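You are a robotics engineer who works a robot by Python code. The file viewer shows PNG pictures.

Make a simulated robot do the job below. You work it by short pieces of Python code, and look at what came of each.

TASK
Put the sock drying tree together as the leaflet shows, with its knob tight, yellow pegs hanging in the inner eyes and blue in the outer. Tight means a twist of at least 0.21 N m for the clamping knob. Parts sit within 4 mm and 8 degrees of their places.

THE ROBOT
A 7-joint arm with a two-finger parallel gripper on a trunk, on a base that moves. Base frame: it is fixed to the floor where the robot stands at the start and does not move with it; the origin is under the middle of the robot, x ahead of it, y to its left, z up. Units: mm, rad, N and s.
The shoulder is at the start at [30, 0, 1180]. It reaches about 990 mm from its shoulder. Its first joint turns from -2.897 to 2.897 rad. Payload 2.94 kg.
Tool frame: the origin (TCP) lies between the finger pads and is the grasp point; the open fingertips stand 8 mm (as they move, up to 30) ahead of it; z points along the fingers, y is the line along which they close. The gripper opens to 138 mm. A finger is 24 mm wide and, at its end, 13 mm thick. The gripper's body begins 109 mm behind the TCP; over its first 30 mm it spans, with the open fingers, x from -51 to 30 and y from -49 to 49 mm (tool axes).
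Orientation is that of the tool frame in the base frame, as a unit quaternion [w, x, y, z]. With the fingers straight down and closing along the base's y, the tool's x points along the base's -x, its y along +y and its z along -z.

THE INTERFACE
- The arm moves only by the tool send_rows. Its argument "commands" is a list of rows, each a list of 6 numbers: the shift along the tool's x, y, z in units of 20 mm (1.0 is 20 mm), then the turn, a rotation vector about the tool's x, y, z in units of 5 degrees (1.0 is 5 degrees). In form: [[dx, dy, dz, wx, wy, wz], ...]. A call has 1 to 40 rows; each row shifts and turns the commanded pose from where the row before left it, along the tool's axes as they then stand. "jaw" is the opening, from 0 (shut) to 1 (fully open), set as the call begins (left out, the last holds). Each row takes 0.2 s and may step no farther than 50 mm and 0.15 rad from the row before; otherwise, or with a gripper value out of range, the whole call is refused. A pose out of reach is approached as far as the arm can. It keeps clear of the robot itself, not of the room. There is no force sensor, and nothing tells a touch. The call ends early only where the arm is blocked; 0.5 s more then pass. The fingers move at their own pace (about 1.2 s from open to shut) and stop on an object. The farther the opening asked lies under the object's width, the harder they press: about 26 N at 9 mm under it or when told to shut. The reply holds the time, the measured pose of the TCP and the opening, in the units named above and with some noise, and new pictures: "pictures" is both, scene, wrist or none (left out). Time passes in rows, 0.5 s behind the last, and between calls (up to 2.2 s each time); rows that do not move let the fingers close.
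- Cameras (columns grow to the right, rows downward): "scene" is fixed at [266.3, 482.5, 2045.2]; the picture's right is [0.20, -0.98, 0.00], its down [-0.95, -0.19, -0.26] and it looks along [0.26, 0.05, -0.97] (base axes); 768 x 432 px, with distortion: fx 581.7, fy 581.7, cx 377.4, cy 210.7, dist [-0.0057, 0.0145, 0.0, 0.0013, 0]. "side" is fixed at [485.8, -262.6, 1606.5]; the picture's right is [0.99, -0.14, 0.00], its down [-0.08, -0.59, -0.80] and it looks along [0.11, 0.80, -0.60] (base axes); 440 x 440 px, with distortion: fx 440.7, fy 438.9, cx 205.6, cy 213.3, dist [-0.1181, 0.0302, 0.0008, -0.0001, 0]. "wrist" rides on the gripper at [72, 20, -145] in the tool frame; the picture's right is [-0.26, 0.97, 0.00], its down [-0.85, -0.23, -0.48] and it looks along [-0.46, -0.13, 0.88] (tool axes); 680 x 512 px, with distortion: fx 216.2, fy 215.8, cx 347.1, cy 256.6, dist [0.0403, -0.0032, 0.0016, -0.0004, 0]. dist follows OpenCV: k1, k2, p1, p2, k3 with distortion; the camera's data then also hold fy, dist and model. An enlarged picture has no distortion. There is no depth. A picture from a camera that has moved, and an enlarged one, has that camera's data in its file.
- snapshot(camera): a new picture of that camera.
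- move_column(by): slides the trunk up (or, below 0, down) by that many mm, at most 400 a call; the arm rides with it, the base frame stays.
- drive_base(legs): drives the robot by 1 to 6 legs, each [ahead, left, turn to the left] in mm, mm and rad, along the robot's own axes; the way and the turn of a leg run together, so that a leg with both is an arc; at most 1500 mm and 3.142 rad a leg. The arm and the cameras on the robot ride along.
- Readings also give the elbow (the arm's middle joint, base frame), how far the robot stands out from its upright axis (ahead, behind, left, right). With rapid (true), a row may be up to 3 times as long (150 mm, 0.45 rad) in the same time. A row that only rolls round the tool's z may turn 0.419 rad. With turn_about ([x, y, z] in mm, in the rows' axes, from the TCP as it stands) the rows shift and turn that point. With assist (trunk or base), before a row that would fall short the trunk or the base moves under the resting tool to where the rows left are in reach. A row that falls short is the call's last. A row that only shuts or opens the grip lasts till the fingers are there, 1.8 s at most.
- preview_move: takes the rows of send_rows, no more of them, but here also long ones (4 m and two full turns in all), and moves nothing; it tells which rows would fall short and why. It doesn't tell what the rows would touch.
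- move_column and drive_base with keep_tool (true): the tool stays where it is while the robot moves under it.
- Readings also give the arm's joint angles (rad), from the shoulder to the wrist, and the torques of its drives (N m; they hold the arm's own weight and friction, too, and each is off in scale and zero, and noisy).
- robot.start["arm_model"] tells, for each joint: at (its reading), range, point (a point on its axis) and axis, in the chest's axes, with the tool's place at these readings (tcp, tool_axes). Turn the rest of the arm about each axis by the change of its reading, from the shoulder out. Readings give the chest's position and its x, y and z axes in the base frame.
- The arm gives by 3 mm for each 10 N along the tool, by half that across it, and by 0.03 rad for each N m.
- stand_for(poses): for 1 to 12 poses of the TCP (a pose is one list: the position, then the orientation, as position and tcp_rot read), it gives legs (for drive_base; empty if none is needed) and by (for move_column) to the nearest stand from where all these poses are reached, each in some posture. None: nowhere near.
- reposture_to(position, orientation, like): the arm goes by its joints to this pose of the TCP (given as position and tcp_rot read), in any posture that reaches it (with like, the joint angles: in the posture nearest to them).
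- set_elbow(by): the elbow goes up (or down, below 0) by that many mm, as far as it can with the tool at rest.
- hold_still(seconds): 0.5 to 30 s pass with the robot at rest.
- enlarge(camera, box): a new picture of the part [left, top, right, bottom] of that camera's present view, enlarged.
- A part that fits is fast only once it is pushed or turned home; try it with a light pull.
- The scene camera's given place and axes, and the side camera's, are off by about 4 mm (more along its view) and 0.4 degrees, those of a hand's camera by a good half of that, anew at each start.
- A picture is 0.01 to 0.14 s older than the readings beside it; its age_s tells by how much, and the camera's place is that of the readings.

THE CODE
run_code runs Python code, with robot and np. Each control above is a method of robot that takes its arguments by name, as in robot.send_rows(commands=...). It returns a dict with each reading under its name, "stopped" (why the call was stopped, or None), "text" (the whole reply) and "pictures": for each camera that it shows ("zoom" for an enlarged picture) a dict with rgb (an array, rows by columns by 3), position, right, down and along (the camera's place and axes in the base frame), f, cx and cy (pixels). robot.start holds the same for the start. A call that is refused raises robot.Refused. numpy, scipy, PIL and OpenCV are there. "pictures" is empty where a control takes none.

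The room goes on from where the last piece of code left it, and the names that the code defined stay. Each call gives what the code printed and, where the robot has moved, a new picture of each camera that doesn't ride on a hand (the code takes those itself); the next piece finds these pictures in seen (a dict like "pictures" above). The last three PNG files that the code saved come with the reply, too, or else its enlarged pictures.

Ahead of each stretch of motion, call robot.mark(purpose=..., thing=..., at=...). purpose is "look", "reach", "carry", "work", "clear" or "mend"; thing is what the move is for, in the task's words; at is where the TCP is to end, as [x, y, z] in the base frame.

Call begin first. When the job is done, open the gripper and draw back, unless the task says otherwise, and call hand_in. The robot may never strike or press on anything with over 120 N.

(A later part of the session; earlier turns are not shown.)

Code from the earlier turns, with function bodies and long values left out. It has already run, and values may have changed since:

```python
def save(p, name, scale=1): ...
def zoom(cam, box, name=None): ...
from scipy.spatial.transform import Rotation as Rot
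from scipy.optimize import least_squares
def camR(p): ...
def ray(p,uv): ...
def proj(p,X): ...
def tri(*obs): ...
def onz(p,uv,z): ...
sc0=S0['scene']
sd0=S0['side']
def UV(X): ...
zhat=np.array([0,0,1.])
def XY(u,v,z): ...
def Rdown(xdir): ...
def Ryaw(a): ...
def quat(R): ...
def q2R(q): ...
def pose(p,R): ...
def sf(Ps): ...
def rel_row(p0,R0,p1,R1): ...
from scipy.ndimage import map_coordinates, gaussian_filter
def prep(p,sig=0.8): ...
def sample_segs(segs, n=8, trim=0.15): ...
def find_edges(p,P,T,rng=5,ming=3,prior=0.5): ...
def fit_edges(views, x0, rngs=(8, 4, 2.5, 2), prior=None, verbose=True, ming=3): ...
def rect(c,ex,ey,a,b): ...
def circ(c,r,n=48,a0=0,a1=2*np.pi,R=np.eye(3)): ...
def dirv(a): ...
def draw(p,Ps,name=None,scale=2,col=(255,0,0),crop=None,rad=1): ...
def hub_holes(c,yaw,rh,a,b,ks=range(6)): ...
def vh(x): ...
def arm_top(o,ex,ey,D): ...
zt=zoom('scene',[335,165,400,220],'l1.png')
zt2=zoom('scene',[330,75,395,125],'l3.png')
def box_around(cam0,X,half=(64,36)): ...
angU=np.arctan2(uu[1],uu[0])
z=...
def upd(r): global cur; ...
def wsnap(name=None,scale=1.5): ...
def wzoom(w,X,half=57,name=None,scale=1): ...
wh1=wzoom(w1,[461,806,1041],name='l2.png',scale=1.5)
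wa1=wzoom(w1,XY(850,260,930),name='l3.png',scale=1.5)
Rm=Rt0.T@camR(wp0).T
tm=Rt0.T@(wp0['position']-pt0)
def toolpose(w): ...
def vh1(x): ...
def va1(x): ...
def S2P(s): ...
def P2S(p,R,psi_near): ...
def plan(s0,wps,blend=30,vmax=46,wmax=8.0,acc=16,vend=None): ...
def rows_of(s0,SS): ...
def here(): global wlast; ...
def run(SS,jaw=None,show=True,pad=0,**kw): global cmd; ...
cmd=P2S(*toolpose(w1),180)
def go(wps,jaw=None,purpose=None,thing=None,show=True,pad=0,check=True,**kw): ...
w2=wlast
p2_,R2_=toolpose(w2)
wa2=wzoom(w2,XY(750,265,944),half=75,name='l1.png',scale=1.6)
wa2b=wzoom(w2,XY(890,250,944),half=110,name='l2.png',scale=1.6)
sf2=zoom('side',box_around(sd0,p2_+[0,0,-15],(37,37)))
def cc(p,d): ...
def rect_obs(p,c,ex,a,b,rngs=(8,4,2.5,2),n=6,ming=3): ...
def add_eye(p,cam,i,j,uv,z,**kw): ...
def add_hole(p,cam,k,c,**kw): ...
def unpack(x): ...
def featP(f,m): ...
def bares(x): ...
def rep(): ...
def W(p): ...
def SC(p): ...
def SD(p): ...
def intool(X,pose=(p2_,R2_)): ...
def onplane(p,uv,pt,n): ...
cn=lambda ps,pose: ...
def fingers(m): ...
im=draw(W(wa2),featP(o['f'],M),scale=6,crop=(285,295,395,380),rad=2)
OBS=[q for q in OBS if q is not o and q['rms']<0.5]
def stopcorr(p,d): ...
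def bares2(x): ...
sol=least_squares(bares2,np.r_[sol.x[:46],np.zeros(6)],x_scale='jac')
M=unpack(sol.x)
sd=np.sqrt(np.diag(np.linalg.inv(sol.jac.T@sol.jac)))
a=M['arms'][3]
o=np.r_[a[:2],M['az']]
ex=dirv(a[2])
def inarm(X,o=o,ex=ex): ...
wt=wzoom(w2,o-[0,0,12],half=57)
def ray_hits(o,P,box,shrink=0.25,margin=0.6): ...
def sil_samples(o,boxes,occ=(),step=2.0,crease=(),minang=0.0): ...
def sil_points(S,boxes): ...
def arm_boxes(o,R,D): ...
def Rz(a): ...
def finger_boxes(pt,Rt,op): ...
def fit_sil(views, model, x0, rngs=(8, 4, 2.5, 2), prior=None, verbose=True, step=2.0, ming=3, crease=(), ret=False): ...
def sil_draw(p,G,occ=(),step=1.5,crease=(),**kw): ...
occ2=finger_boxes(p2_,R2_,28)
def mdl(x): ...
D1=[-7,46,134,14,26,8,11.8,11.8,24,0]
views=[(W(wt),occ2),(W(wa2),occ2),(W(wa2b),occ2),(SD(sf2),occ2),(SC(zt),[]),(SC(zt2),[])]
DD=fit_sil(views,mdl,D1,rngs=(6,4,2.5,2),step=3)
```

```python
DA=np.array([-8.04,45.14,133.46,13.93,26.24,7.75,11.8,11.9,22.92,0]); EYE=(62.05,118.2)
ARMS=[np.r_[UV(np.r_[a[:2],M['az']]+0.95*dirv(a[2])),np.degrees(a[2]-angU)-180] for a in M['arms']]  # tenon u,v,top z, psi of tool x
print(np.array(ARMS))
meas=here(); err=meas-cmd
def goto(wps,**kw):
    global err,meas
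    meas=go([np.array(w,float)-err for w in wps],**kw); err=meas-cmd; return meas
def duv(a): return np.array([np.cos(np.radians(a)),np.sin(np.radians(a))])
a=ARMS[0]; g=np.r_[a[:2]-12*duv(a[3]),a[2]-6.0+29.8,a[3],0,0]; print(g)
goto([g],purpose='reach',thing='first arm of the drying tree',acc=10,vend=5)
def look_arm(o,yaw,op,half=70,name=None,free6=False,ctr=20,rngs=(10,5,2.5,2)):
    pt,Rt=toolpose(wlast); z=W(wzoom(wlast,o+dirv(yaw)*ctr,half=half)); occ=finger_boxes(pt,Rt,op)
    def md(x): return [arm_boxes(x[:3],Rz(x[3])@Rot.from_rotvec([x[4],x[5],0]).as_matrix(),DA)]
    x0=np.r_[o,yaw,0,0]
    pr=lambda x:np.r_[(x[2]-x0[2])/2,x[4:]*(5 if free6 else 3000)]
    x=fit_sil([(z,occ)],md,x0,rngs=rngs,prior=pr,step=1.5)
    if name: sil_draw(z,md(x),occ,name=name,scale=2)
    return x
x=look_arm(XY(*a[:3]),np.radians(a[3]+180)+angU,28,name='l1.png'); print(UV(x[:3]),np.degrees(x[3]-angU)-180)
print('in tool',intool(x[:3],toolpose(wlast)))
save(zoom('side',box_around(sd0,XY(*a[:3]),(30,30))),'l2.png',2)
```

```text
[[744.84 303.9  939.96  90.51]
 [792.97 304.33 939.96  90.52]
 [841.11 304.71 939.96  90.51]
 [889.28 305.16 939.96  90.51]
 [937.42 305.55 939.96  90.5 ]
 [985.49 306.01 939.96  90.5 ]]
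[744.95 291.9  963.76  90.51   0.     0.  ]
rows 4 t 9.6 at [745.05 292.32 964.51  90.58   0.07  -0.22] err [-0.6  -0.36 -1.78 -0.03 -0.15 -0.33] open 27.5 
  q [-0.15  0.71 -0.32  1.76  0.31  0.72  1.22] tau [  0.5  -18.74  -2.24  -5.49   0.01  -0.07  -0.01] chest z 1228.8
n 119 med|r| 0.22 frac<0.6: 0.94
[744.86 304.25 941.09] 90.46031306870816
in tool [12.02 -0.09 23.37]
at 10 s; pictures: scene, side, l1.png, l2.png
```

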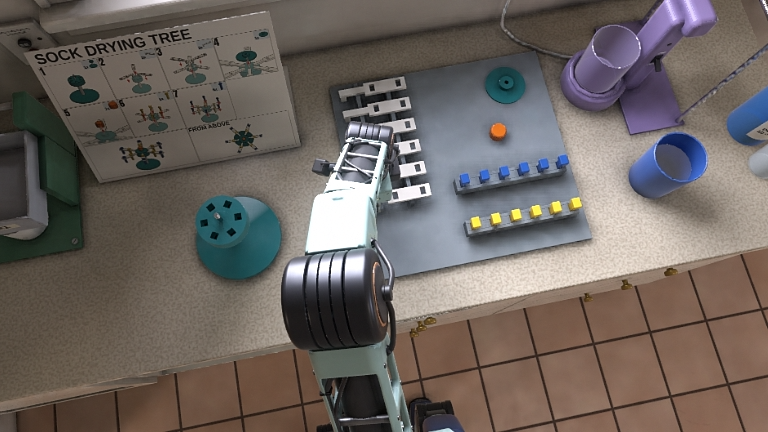

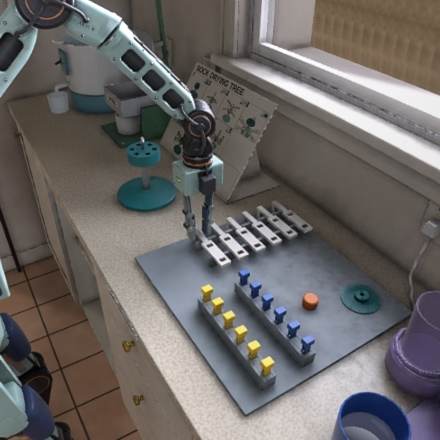

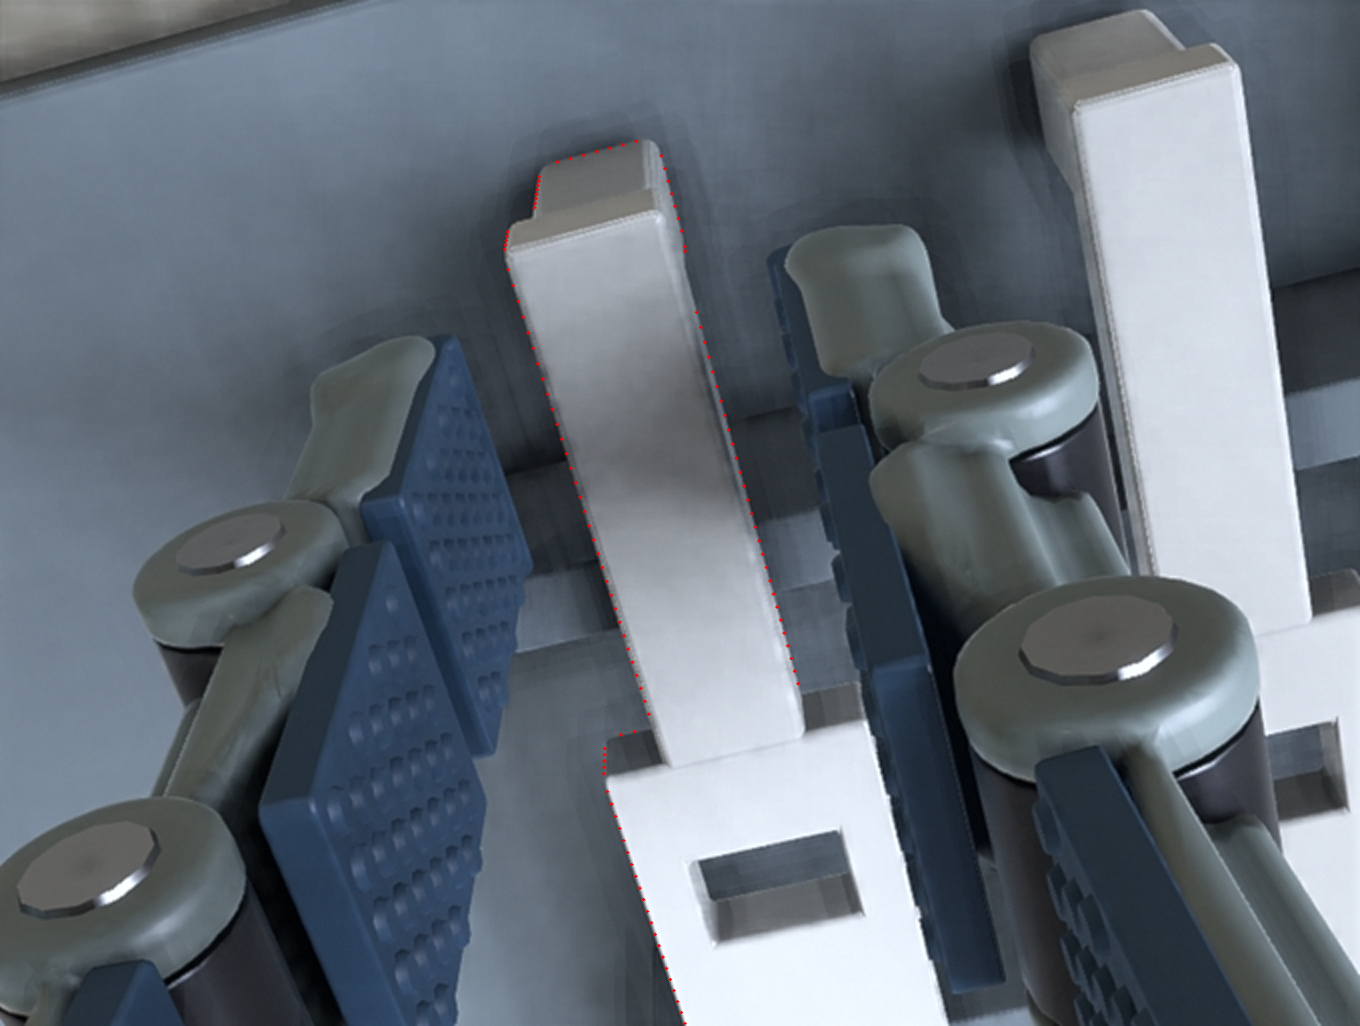

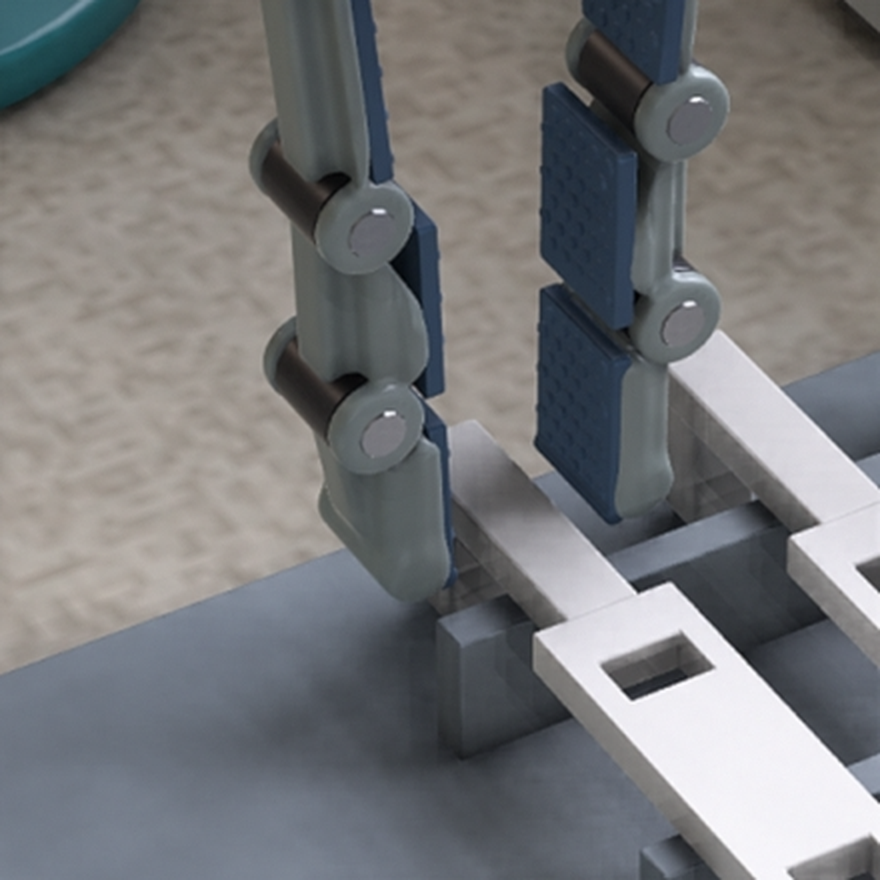

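```python
def grip(jaw,purpose=None,thing=None,show=True):
    global meas
    if purpose: robot.mark(purpose=purpose,thing=thing,at=[float(x) for x in S2P(cmd)[0]])
    meas=run([cmd.copy()],jaw=jaw,show=show); return meas
grip(0)
x=look_arm(XY(*a[:3]),np.radians(a[3]+180)+angU,14,name='l1.png',free6=True); print(UV(x[:3]),np.degrees(x[3]-angU)-180,np.degrees(x[4:]))
print('in tool',intool(x[:3],toolpose(wlast)))
save(zoom('side',box_around(sd0,XY(*a[:3]),(30,30))),'l2.png',2)
```

```text
rows 1 t 10.4 at [744.55 292.53 964.1   90.59   0.34  -0.12] err [-1.09 -0.15 -2.2  -0.01  0.12 -0.23] open 13.8 
  q [-0.15  0.71 -0.32  1.76  0.31  0.71  1.22] tau [  0.33 -17.98  -1.67  -5.5   -0.08  -0.01   0.02] chest z 1228.8
n 64 med|r| 0.15 frac<0.6: 1.00
[744.7  304.38 941.03] 90.87514967166811 [-0.61  0.32]
in tool [11.9   0.14 23.05]
at 10 s; pictures: scene, side, l1.png, l2.png
```

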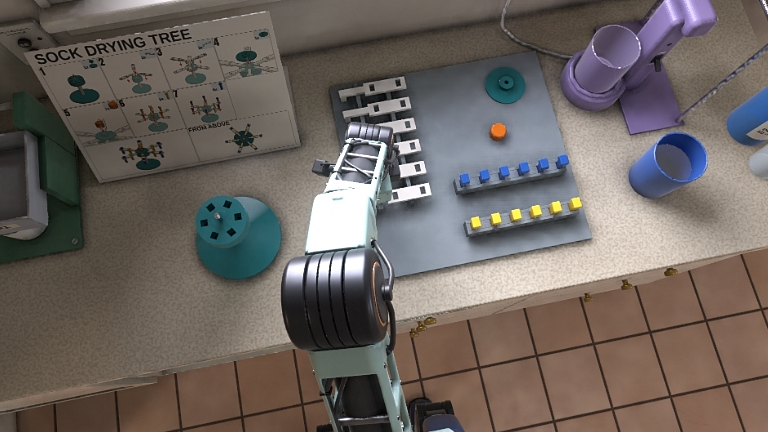

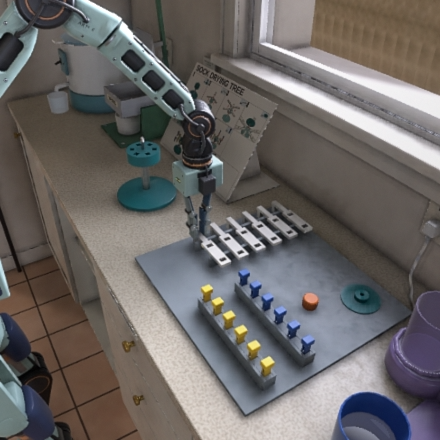

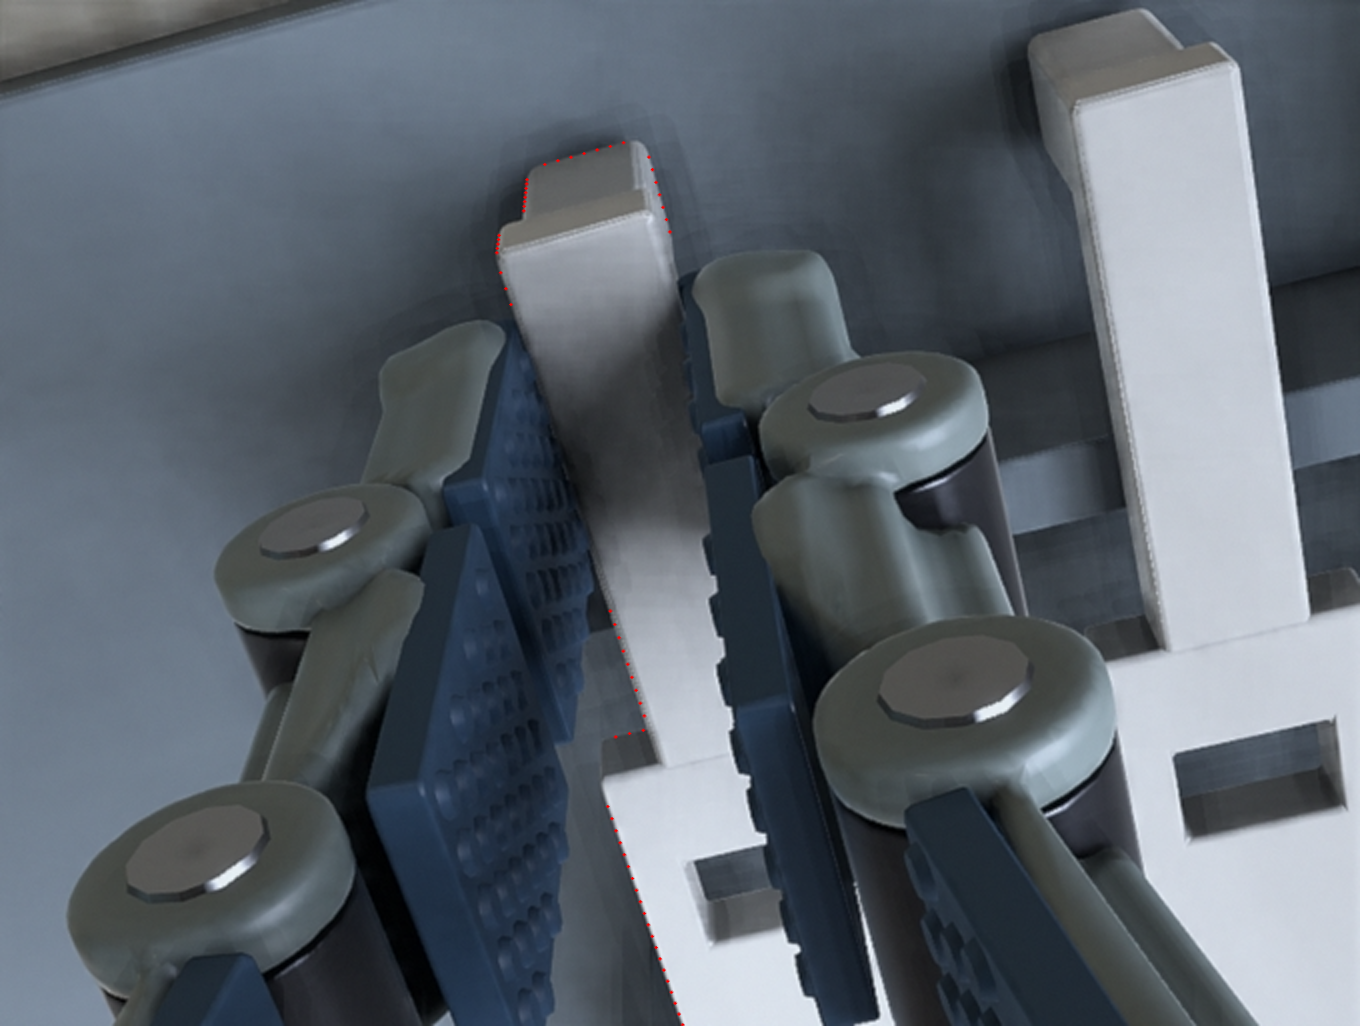

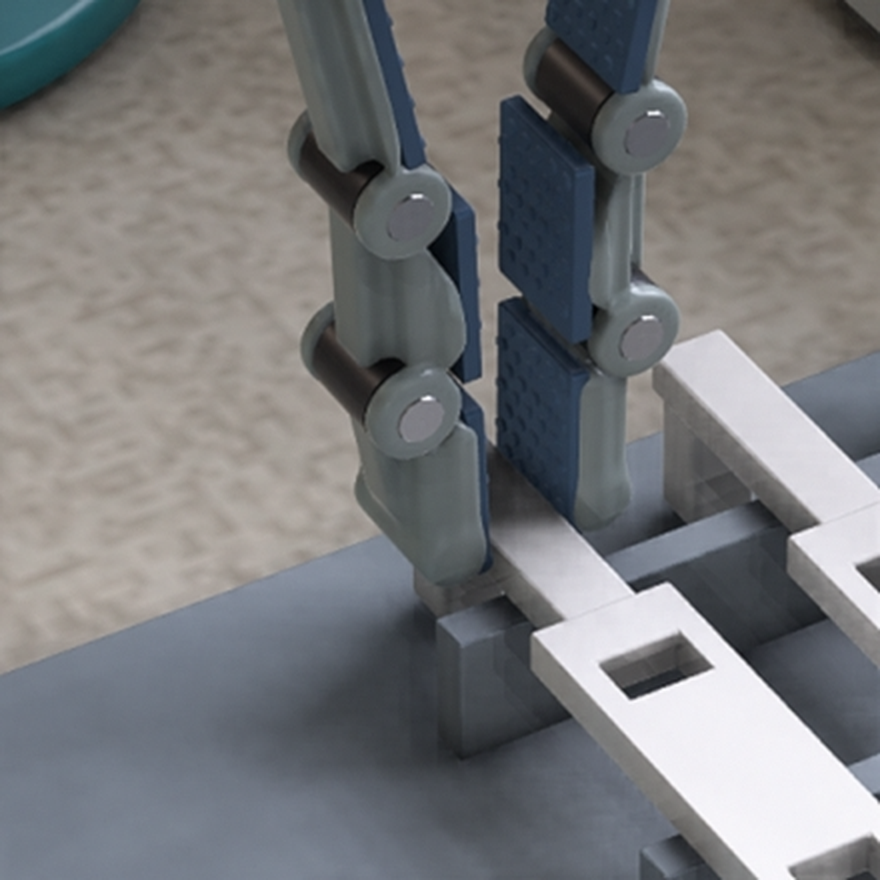

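```python
ERRS=[np.array(e) for e in ([-0.69,-0.78,-2.54,-0.1,-0.22,-0.1],[-0.6,-0.36,-1.78,-0.03,-0.15,-0.33],[-1.09,-0.15,-2.2,-0.01,0.12,-0.23])]
EB=np.mean(ERRS,0); print(EB)   # fixed mean offset between command and reading
def est(): return cmd+EB
def goto(wps,**kw):
    m=go([np.array(w,float)-EB for w in wps],**kw); ERRS.append(m-cmd); return m
def wz(X,half=60):
    # wrist enlargement, posed by the (steady) commanded pose and the calibrated mount
    pt,Rt=S2P(est()); base=dict(wlast); Rc=Rt@Rm
    base.update(position=pt+Rt@tm,right=Rc[:,0],down=Rc[:,1],along=Rc[:,2])
    z=wzoom(base,X,half=half)
    z.update(position=base['position'],right=base['right'],down=base['down'],along=base['along'])
    return W(z)
HUB=np.r_[UV(M['hub'][:3])+[0.4,0.3,0],np.degrees(M['hub'][3]-angU)]; print(HUB)
d=HUB[3]-60
tg=np.r_[HUB[:2]+42*duv(d),HUB[2]+54.2+8,d+180,0,0]; s=est()
goto([np.r_[s[:2],1075,s[3:]],tg+[0,-25,22,0,0,0],tg],purpose='carry',thing='first arm to the hub',blend=[(75,90),25],vend=8)
z=wz(XY(*HUB[:3])+dirv(np.radians(d)+angU)*22,half=75); save(z,'l1.png',2)
save(zoom('side',box_around(sd0,XY(*HUB[:3])+[0,0,15],(36,36))),'l2.png',2)
```

```text
[-0.79 -0.43 -2.17 -0.05 -0.08 -0.22]
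[ 727.54  564.9  1048.68  -29.46]
Traceback (most recent call last):
  File "code33", line 17, in <module>
    goto([np.r_[s[:2],1075,s[3:]],tg+[0,-25,22,0,0,0],tg],purpose='carry',thing='first arm to the hub',blend=[(75,90),25],vend=8)
    ~~~~^^^^^^^^^^^^^^^^^^^^^^^^^^^^^^^^^^^^^^^^^^^^^^^^^^^^^^^^^^^^^^^^^^^^^^^^^^^^^^^^^^^^^^^^^^^^^^^^^^^^^^^^^^^^^^^^^^^^^^^^^
  File "code33", line 6, in goto
    m=go([np.array(w,float)-EB for w in wps],**kw); ERRS.append(m-cmd); return m
  File "code22", line 3, in go
    SS=plan(cmd,wps,**kw)
  File "code21", line 17, in plan
    bl=blend if np.ndim(blend) else [blend]*(len(W)-2)
                ~~~~~~~^^^^^^^
ValueError: setting an array element with a sequence. The requested array has an inhomogeneous shape after 1 dimensions. The detected shape was (2,) + inhomogeneous part.
at 10 s; pictures: none, as the robot has not moved
```

```python
def plan(s0,wps,blend=30,vmax=46,wmax=8.0,acc=16,vend=None):
    Wp=[np.array(s0,float)]+[np.array(w,float) for w in wps]
    k=vmax/wmax
    def L(a,b): 
        d=b-a; return max(np.linalg.norm(d[:3]),k*np.linalg.norm(d[3:]))
    bl=blend if isinstance(blend,list) else [blend]*(len(Wp)-2)
    pts=[Wp[0]]
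    for i in range(1,len(Wp)-1):
        a,b,c=Wp[i-1],Wp[i],Wp[i+1]; la,lc=L(a,b),L(b,c)
        ra,rc=(bl[i-1] if isinstance(bl[i-1],tuple) else (bl[i-1],bl[i-1]))
        fa=min(ra/max(la,1e-9),0.5 if i>1 else 1); fc=min(rc/max(lc,1e-9),0.5 if i<len(Wp)-2 else 1)
        A=b+(a-b)*fa; C=b+(c-b)*fc
        for t in np.linspace(0,1,16): pts.append((1-t)**2*A+2*t*(1-t)*b+t*t*C)
    pts.append(Wp[-1]); pts=np.array(pts)
    cum=np.r_[0,np.cumsum([L(pts[i],pts[i+1]) for i in range(len(pts)-1)])]; tot=cum[-1]
    ae=acc if vend is None else vend
    n=1
    while True:
        st=np.minimum(np.minimum(acc*np.arange(1,n+1),ae*np.arange(n,0,-1)),vmax)
        if st.sum()>=tot: break
        n+=1
    ss=np.cumsum(st)*tot/st.sum()
    return np.stack([np.interp(ss,cum,pts[:,j]) for j in range(6)],1)
goto([np.r_[s[:2],1085,s[3:]],tg+[0,-15,26,0,0,0],tg],purpose='carry',thing='first arm to the hub',blend=[(85,90),25],vend=8)
z=wz(XY(*HUB[:3])+dirv(np.radians(d)+angU)*22,half=75); save(z,'l1.png',2)
save(zoom('side',box_around(sd0,XY(*HUB[:3])+[0,0,15],(36,36))),'l2.png',2)
```

```text
rows 11 t 13.1 at [ 725.38  523.4  1111.58   90.75    0.18    0.25] err [-3.35  0.07 -1.47  0.16  0.1   0.03] open 13.8 
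  q [-0.6   0.5  -0.32  1.61  0.18  1.05  1.78] tau [ -0.02 -17.37  -1.24  -7.45  -0.04   0.14   0.07] chest z 1228.8
at 13 s; pictures: scene, side, l1.png, l2.png
```

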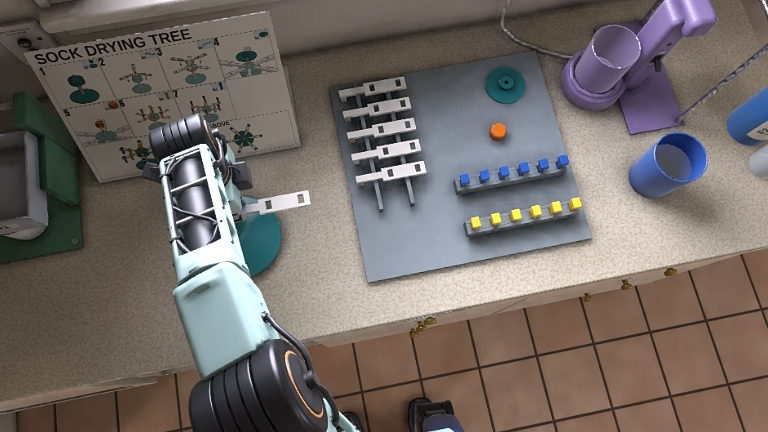

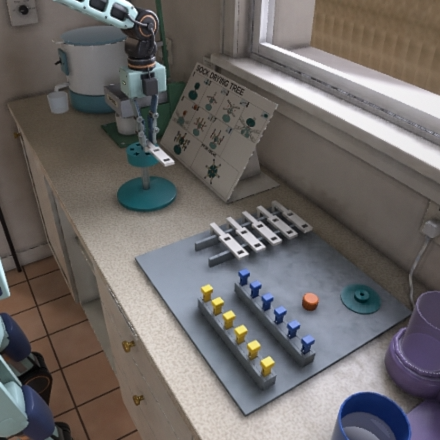

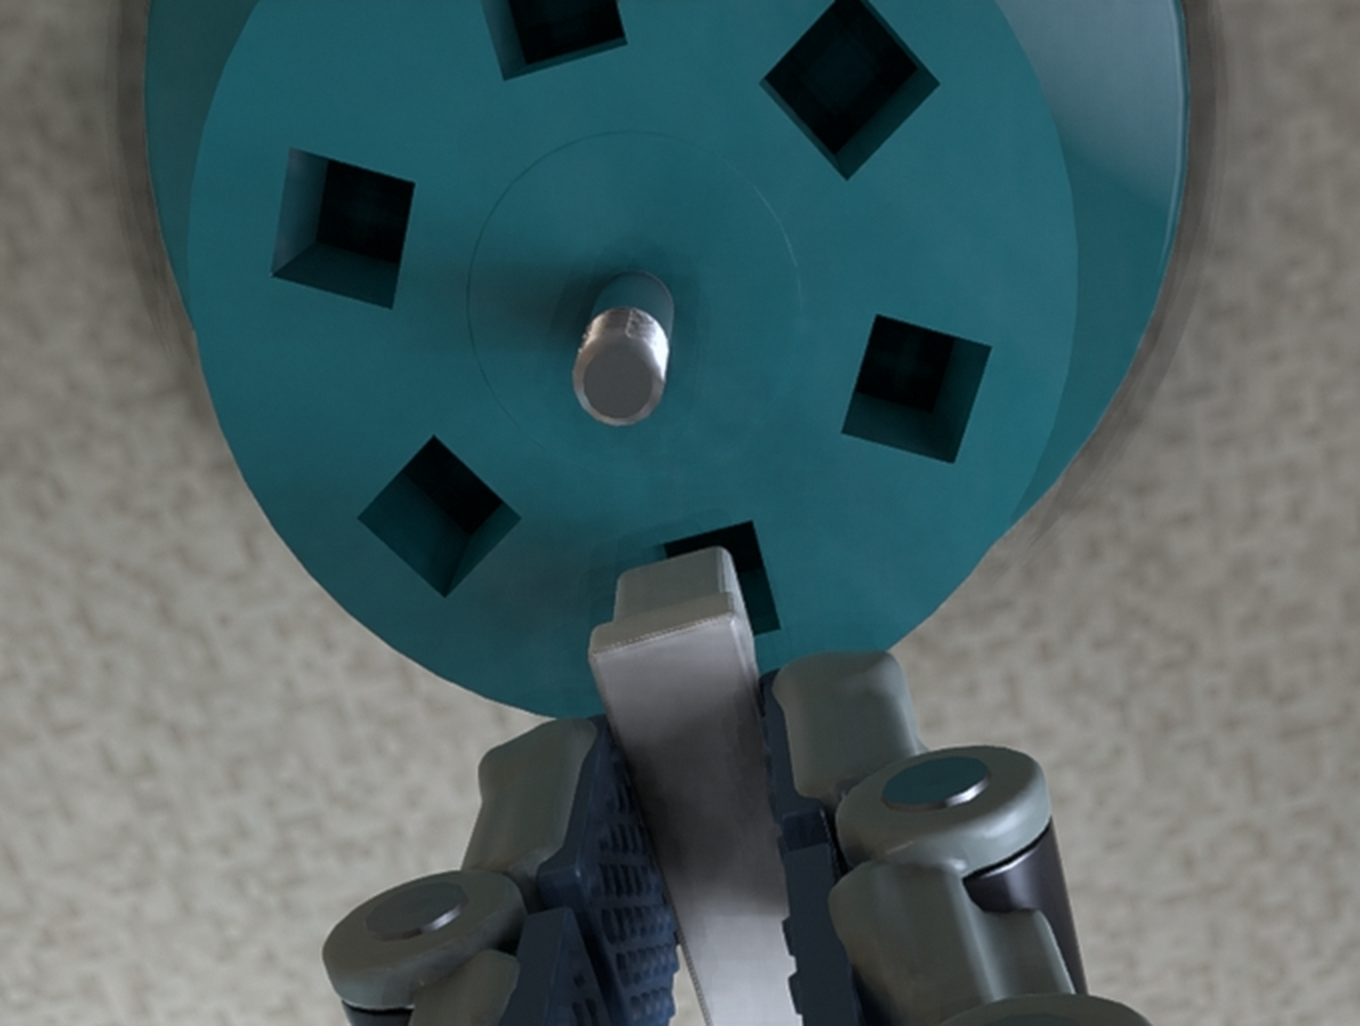

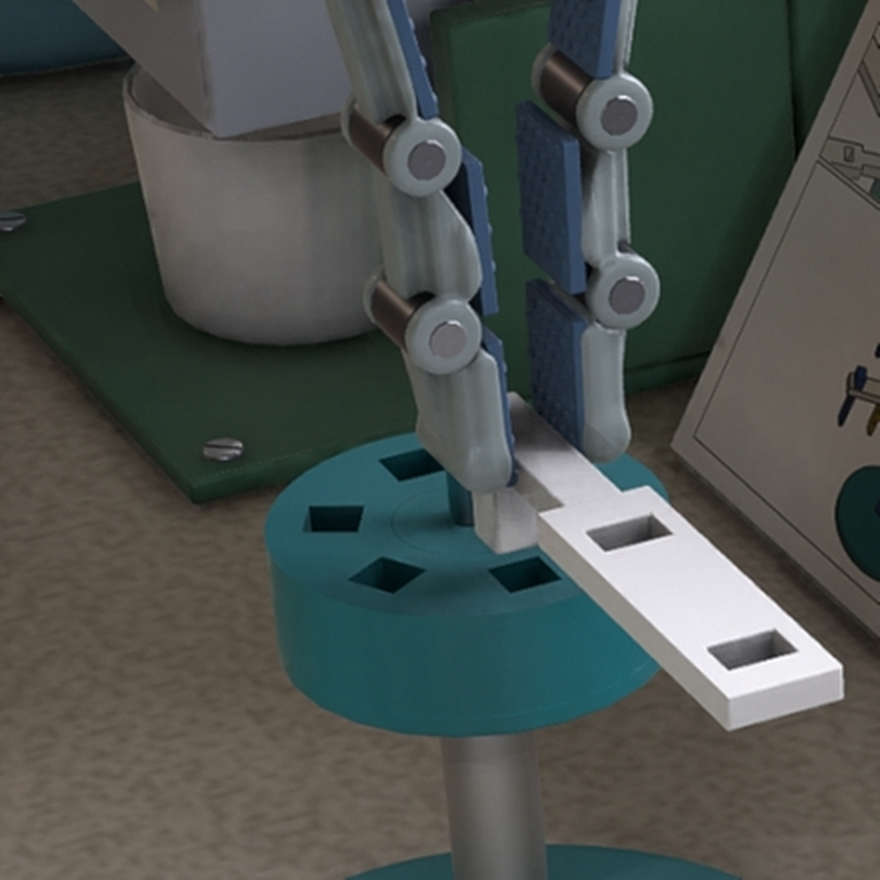

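```python
def grad_score(p,P,T,shifts,sig=1.5,cap=15):
    key='_gr%g'%sig
    if key not in p:
        a=p['rgb'].astype(float); p[key]=(np.stack([gaussian_filter(a[...,c],sig,order=(0,1)) for c in range(3)],-1),np.stack([gaussian_filter(a[...,c],sig,order=(1,0)) for c in range(3)],-1))
    gx,gy=p[key]; H,Wd=gx.shape[:2]
    uv=proj(p,P); t=proj(p,P+0.2*T)-uv; t/=np.linalg.norm(t,axis=1,keepdims=True)+1e-12; out=[]
    for s in shifts:
        q=np.rint(proj(p,P+s)).astype(int); ok=(q[:,0]>=0)&(q[:,0]<Wd)&(q[:,1]>=0)&(q[:,1]<H); q=q[ok]
        g=np.linalg.norm(-gx[q[:,1],q[:,0]]*t[ok,1:2]+gy[q[:,1],q[:,0]]*t[ok,0:1],axis=1)
        out.append(np.minimum(g,cap).sum()/len(P))
    return np.array(out)
def coarse(p,P,T,r=6,st=0.4,**kw):
    g=np.arange(-r,r+1e-6,st); sh=np.array([[a,b,0] for a in g for b in g]); sc=grad_score(p,P,T,sh,**kw); return sh[np.argmax(sc)]
def R3(x): return Rot.from_rotvec([x[1],x[2],0]).as_matrix()@Rz(x[0])   # yaw, tilt about base x, y
RH,HA=30.04,12.4
def hub_local(ks,rim=True):
    P,T=sample_segs(hub_holes(np.zeros(3),0,RH,HA,HA,ks),n=7,trim=0.12)
    if rim:
        P2,T2=circ(np.zeros(3),45.05,n=72); P=np.vstack([P,P2]); T=np.vstack([T,T2])
    return P,T
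def vis(p,P,occ):
    ok=np.ones(len(P),bool)
    for b in occ: ok&=~ray_hits(np.array(p['position']),P,b,shrink=-1.2)
    return ok
def fit_planar(p,Pl,Tl,x0,occ=(),cr=6,tilt_w=30,z_w=0.1,name=None,verbose=True,rngs=(5,3,2,2)):
    x0=np.array(x0,float); tr=lambda x,k:(x[:3]+Pl[k]@R3(x[3:]).T,Tl[k]@R3(x[3:]).T)
    k=vis(p,tr(x0,slice(None))[0],occ)
    x=x0.copy()
    if cr: x[:3]+=coarse(p,*tr(x0,k),r=cr)
    k=vis(p,tr(x,slice(None))[0],occ)
    x=fit_edges([lambda x:(p,*tr(x,k))],x,rngs=rngs,prior=lambda x:np.r_[(x[2]-x0[2])*z_w,(x[4:]-x0[4:])*tilt_w],verbose=verbose)
    if name: draw(p,tr(x,k)[0],name,scale=2)
    return x
def showx(lab,x): print(lab,'uvz',UV(x[:3]),'yaw %.2f'%np.degrees(x[3]-angU),'tilt about u,v',np.degrees(UV(np.r_[x[4:6],0])[:2]))
def held_arm_x(inhand=(12,0,23.5)):
    pt,Rt=S2P(est()); return np.r_[pt+Rt@np.array(inhand),angU+np.radians(est()[3]-180),0,0]
def arm_md(x): return [arm_boxes(x[:3],R3(x[3:]),DA)]
xa0=held_arm_x(); pt,Rt=S2P(est()); occf=finger_boxes(pt,Rt,14)
zH=wz(XY(*HUB[:3])+dirv(np.radians(d)+angU)*8,half=80)
xH=fit_planar(zH,*hub_local(range(6)),np.r_[XY(*HUB[:3]),angU+np.radians(HUB[3]),0,0],occ=occf+arm_md(xa0)[0],name='l1.png'); showx('hub',xH)
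zA=wz(xa0[:3]+dirv(xa0[3])*22,half=75)
xA=fit_sil([(zA,occf)],arm_md,xa0,rngs=(8,4,2.5,2),step=1.2,prior=lambda x:np.r_[(x[2]-xa0[2])/1,x[4:]*10]); showx('arm',xA)
sil_draw(zA,arm_md(xA),occf,name='l2.png',scale=2)
print('in tool',intool(xA[:3],(pt,Rt)))
tip=xA[:3]+R3(xA[3:])@[0,0,-30.67]; hole=xH[:3]+R3(xH[3:])@(RH*dirv(-np.pi/3)); print('hole-tip',UV(hole-tip))
```

```text
n 202 med|r| 0.08 [199] of [208]
hub uvz [ 729.49  563.64 1047.22] yaw -29.65 tilt about u,v [-0.19  0.13]
n 85 med|r| 0.14 frac<0.6: 0.84
arm uvz [ 728.    534.95 1087.86] yaw -89.15 tilt about u,v [0.38 0.91]
in tool [12.04  0.17 23.02]
hole-tip [ 2.17 -1.55 -9.87]
at 13 s; pictures: l1.png, l2.png
```

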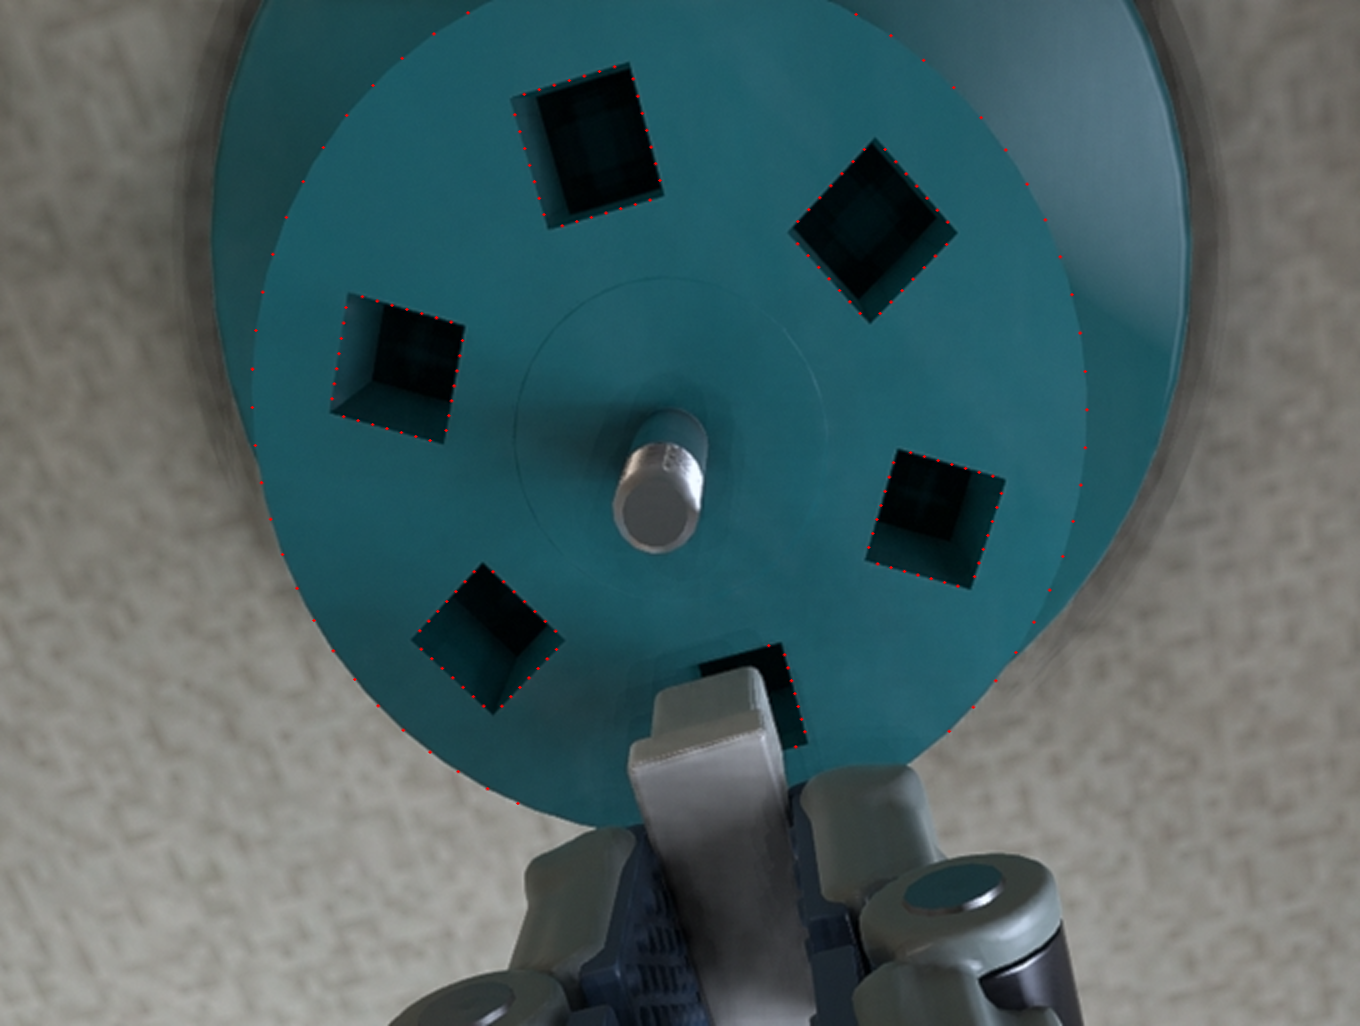

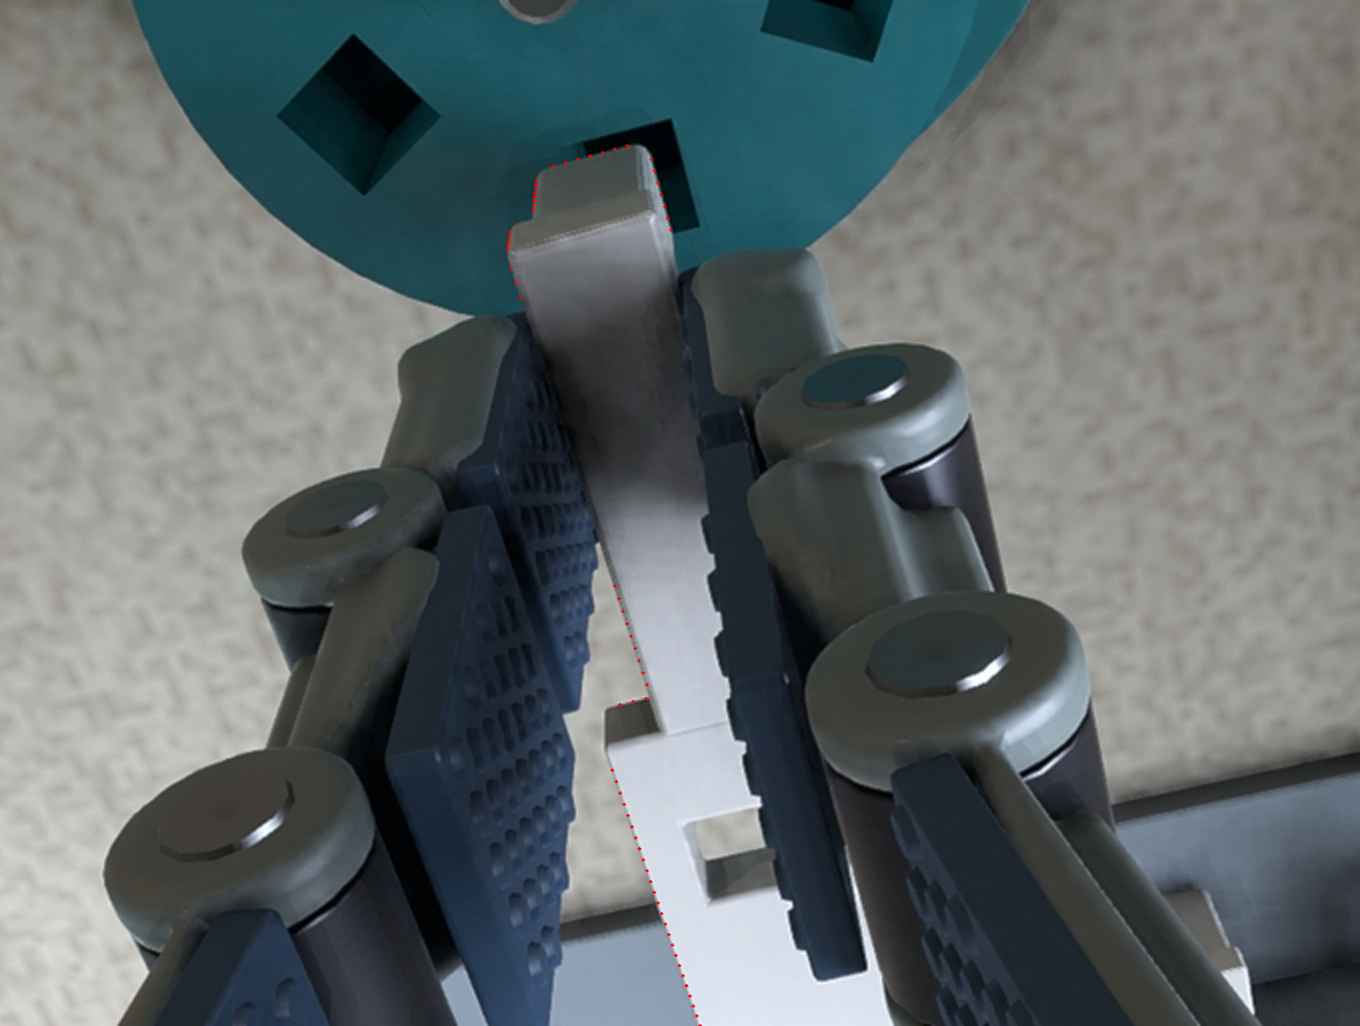

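```python
def repose(p,xfrom,xto):
    prep(p); dR=R3(xto[3:])@R3(xfrom[3:]).T; q=dict(p); q['position']=xto[:3]+dR@(np.array(p['position'])-xfrom[:3])
    for k in ('right','down','along'): q[k]=dR@np.array(p[k])
    return q
xHM=np.r_[M['hub'],0,0]
sA=SD(zoom('side',box_around(sd0,xA[:3]+dirv(xA[3])*45,(32,32)))); cA=SC(zoom('scene',box_around(sc0,xA[:3]+dirv(xA[3])*70,(55,32))))
sA=repose(sA,xHM,xH); cA=repose(cA,xHM,xH)
body=[(pt+Rt@np.array([-10,0,-190]),Rt,[75,60,85])]
xA3=fit_sil([(zA,occf),(sA,occf),(cA,occf+body)],arm_md,xA,rngs=(4,2.5,2),step=1.2,prior=lambda x:np.r_[x[4:]*10]); showx('arm3',xA3)
sil_draw(sA,arm_md(xA3),occf,name='l1.png',scale=2.2); sil_draw(cA,arm_md(xA3),occf+body,name='l2.png',scale=1.6)
print('in tool',intool(xA3[:3],(pt,Rt)))
tip=xA3[:3]+R3(xA3[3:])@[0,0,-30.67]; print('hole-tip',UV(hole-tip))
```

```text
n 400 med|r| 0.28 frac<0.6: 0.83
arm3 uvz [ 727.88  534.71 1086.86] yaw -89.27 tilt about u,v [0.36 0.82]
in tool [11.8   0.05 24.02]
hole-tip [ 2.23 -1.3  -8.87]
at 13 s; pictures: l1.png, l2.png
```

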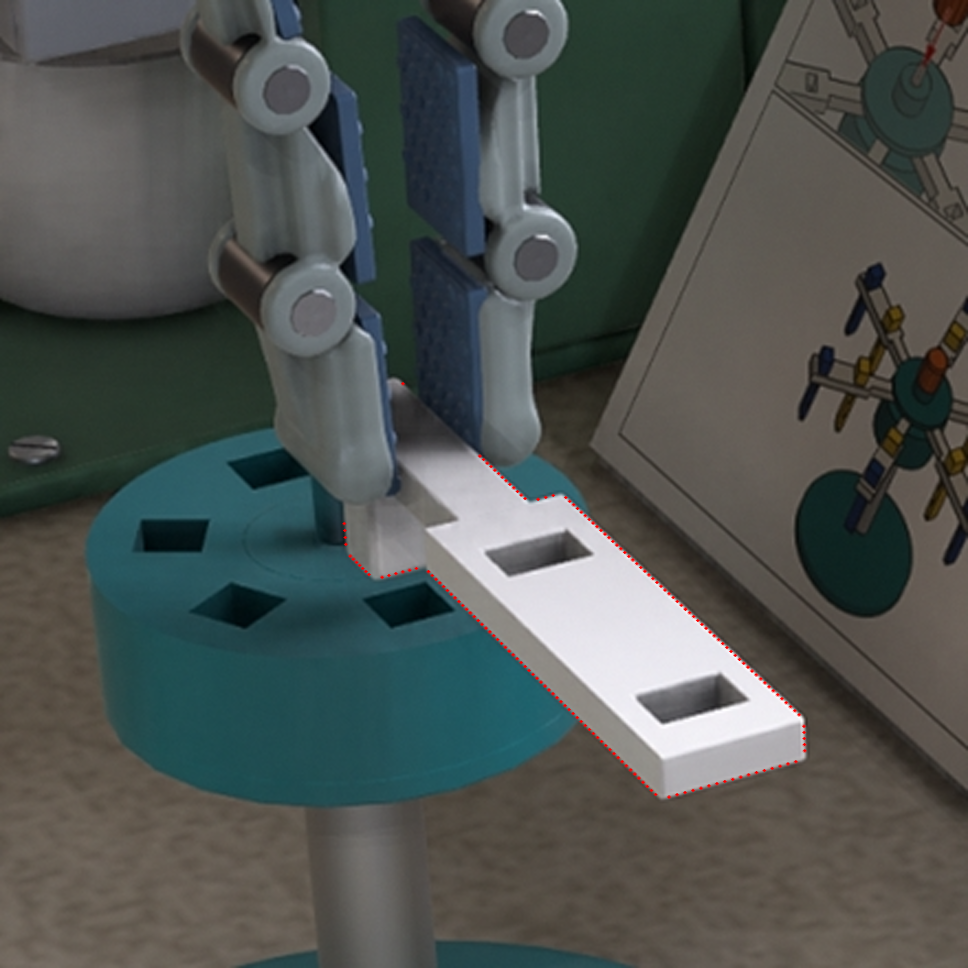

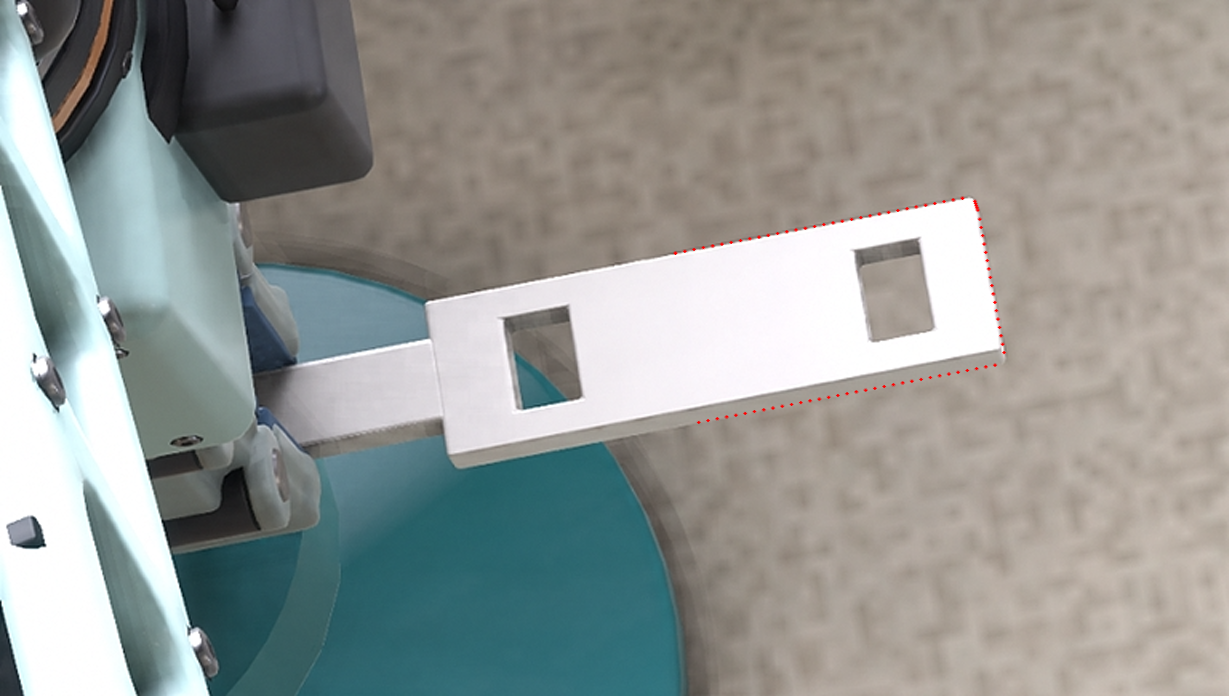

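```python
TL=30.67
def tool_for(xheld,tiplocal,Rdes,pdes,gain=1.0):
    pt,Rt=S2P(est()); Rh=R3(xheld[3:]); tip=xheld[:3]+Rh@np.array(tiplocal,float)
    dR=Rot.from_rotvec(gain*Rot.from_matrix(Rdes@Rh.T).as_rotvec()).as_matrix()
    return P2S(pdes+dR@(pt-tip),dR@Rt,est()[3])
def hole_pose(xH,k):
    Rh=R3(xH[3:]); return Rh@Rz(k*np.pi/3), xH[:3]+Rh@(RH*dirv(k*np.pi/3))
def measure_arm(k,xH0,xa0,names=(None,None),placed=(),useside=True):
    pt,Rt=S2P(est()); occf=finger_boxes(pt,Rt,14); body=[(pt+Rt@np.array([-10,0,-190]),Rt,[75,60,85])]
    e=dirv(xH0[3]+k*np.pi/3); zH=wz(xH0[:3]+e*8,half=80)
    def pl(xH):
        out=[]
        for j in placed:
            Rk,ph=hole_pose(xH,j); out+=arm_boxes(ph+Rk@[0,0,7.75],Rk,DA)
        return out
    stud=[(xH0[:3]+[0,0,18],np.eye(3),[4.5,4.5,19])]
    xH=fit_planar(zH,*hub_local([j for j in range(6) if j not in placed]),xH0,occ=occf+arm_md(xa0)[0]+pl(xH0)+stud,name=names[0],verbose=False,cr=5)
    zA=wz(xa0[:3]+dirv(xa0[3])*22,half=75)
    xA=fit_sil([(zA,occf)],arm_md,xa0,rngs=(8,4,2.5,2),step=1.2,prior=lambda x:np.r_[(x[2]-xa0[2])/0.5,(x[4:]-xa0[4:])*10],verbose=False)
    V=[(zA,occf)]
    if useside:
        V.append((repose(SD(zoom('side',box_around(sd0,xA[:3]+dirv(xA[3])*45,(36,36)))),xHM,xH),occf+body+pl(xH)))
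        V.append((repose(SC(zoom('scene',box_around(sc0,xA[:3]+dirv(xA[3])*70,(64,36)))),xHM,xH),occf+body+pl(xH)))
    Rk,ph=hole_pose(xH,k); print('wrist only: hole-tip',UV(ph-xA[:3]-R3(xA[3:])@[0,0,-TL]))
    xA=fit_sil(V,arm_md,xA,rngs=(4,2.5,2),step=1.2,prior=lambda x:np.r_[(x[4:]-xa0[4:])*10,(x[2]-xa0[2])/1])
    if names[1]: sil_draw(zA,arm_md(xA),occf,name=names[1],scale=2)
    showx('hub',xH); showx('arm',xA); print('in tool',intool(xA[:3],(pt,Rt)))
    print('hole-tip',UV(ph-xA[:3]-R3(xA[3:])@[0,0,-TL]),'rot',np.degrees(UV(Rot.from_matrix(Rk@R3(xA[3:]).T).as_rotvec())))
    return xH,xA,V
def carried(x,s_old,s_new):
    p0,R0=S2P(s_old); p1,R1=S2P(s_new); dR=R1@R0.T; R=dR@R3(x[3:]); s=P2S(np.zeros(3),R@np.diag([1,-1,-1.]),0)
    zt=R[:,2]; ax=np.cross(zhat,zt); n=np.linalg.norm(ax); rv=ax/max(n,1e-12)*np.arctan2(n,zt[2]); e=(Rot.from_rotvec(-rv).as_matrix()@R)[:,0]
    return np.r_[p1+dR@(x[:3]-p0),np.arctan2(e[1],e[0]),rv[:2]]
Rk,ph=hole_pose(xH,-1); s_old=est()
t1=tool_for(xA3,[0,0,-TL],Rk,ph+[0,0,1.5]); print(t1)
goto([t1],purpose='carry',thing='first arm to the hub',acc=5,vend=4)
xH,xA,V=measure_arm(-1,xH,carried(xA3,s_old,est()),('l1.png','l2.png'))
```

```text
[ 729.44  522.13 1103.62   90.17    0.68   -0.55]
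rows 2 t 13.8 at [ 725.87  521.13 1104.99   90.06    0.57   -0.25] err [-4.36 -1.43 -0.81 -0.15 -0.19  0.08] open 13.8 
  q [-0.61  0.51 -0.33  1.62  0.18  1.03  1.79] tau [ -0.18 -16.85  -1.5   -7.16  -0.07  -0.05   0.04] chest z 1228.8
wrist only: hole-tip [-0.37 -0.26 -2.5 ]
n 403 med|r| 0.18 frac<0.6: 0.90
hub uvz [ 729.1   563.63 1047.17] yaw -29.52 tilt about u,v [-0.18 -0.14]
arm uvz [ 729.79  533.95 1080.09] yaw -89.80 tilt about u,v [-0.26  0.18]
in tool [12.05  0.11 23.42]
hole-tip [-0.35 -0.22 -2.16] rot [ 0.08 -0.32  0.28]
at 14 s; pictures: scene, side, l1.png, l2.png
```

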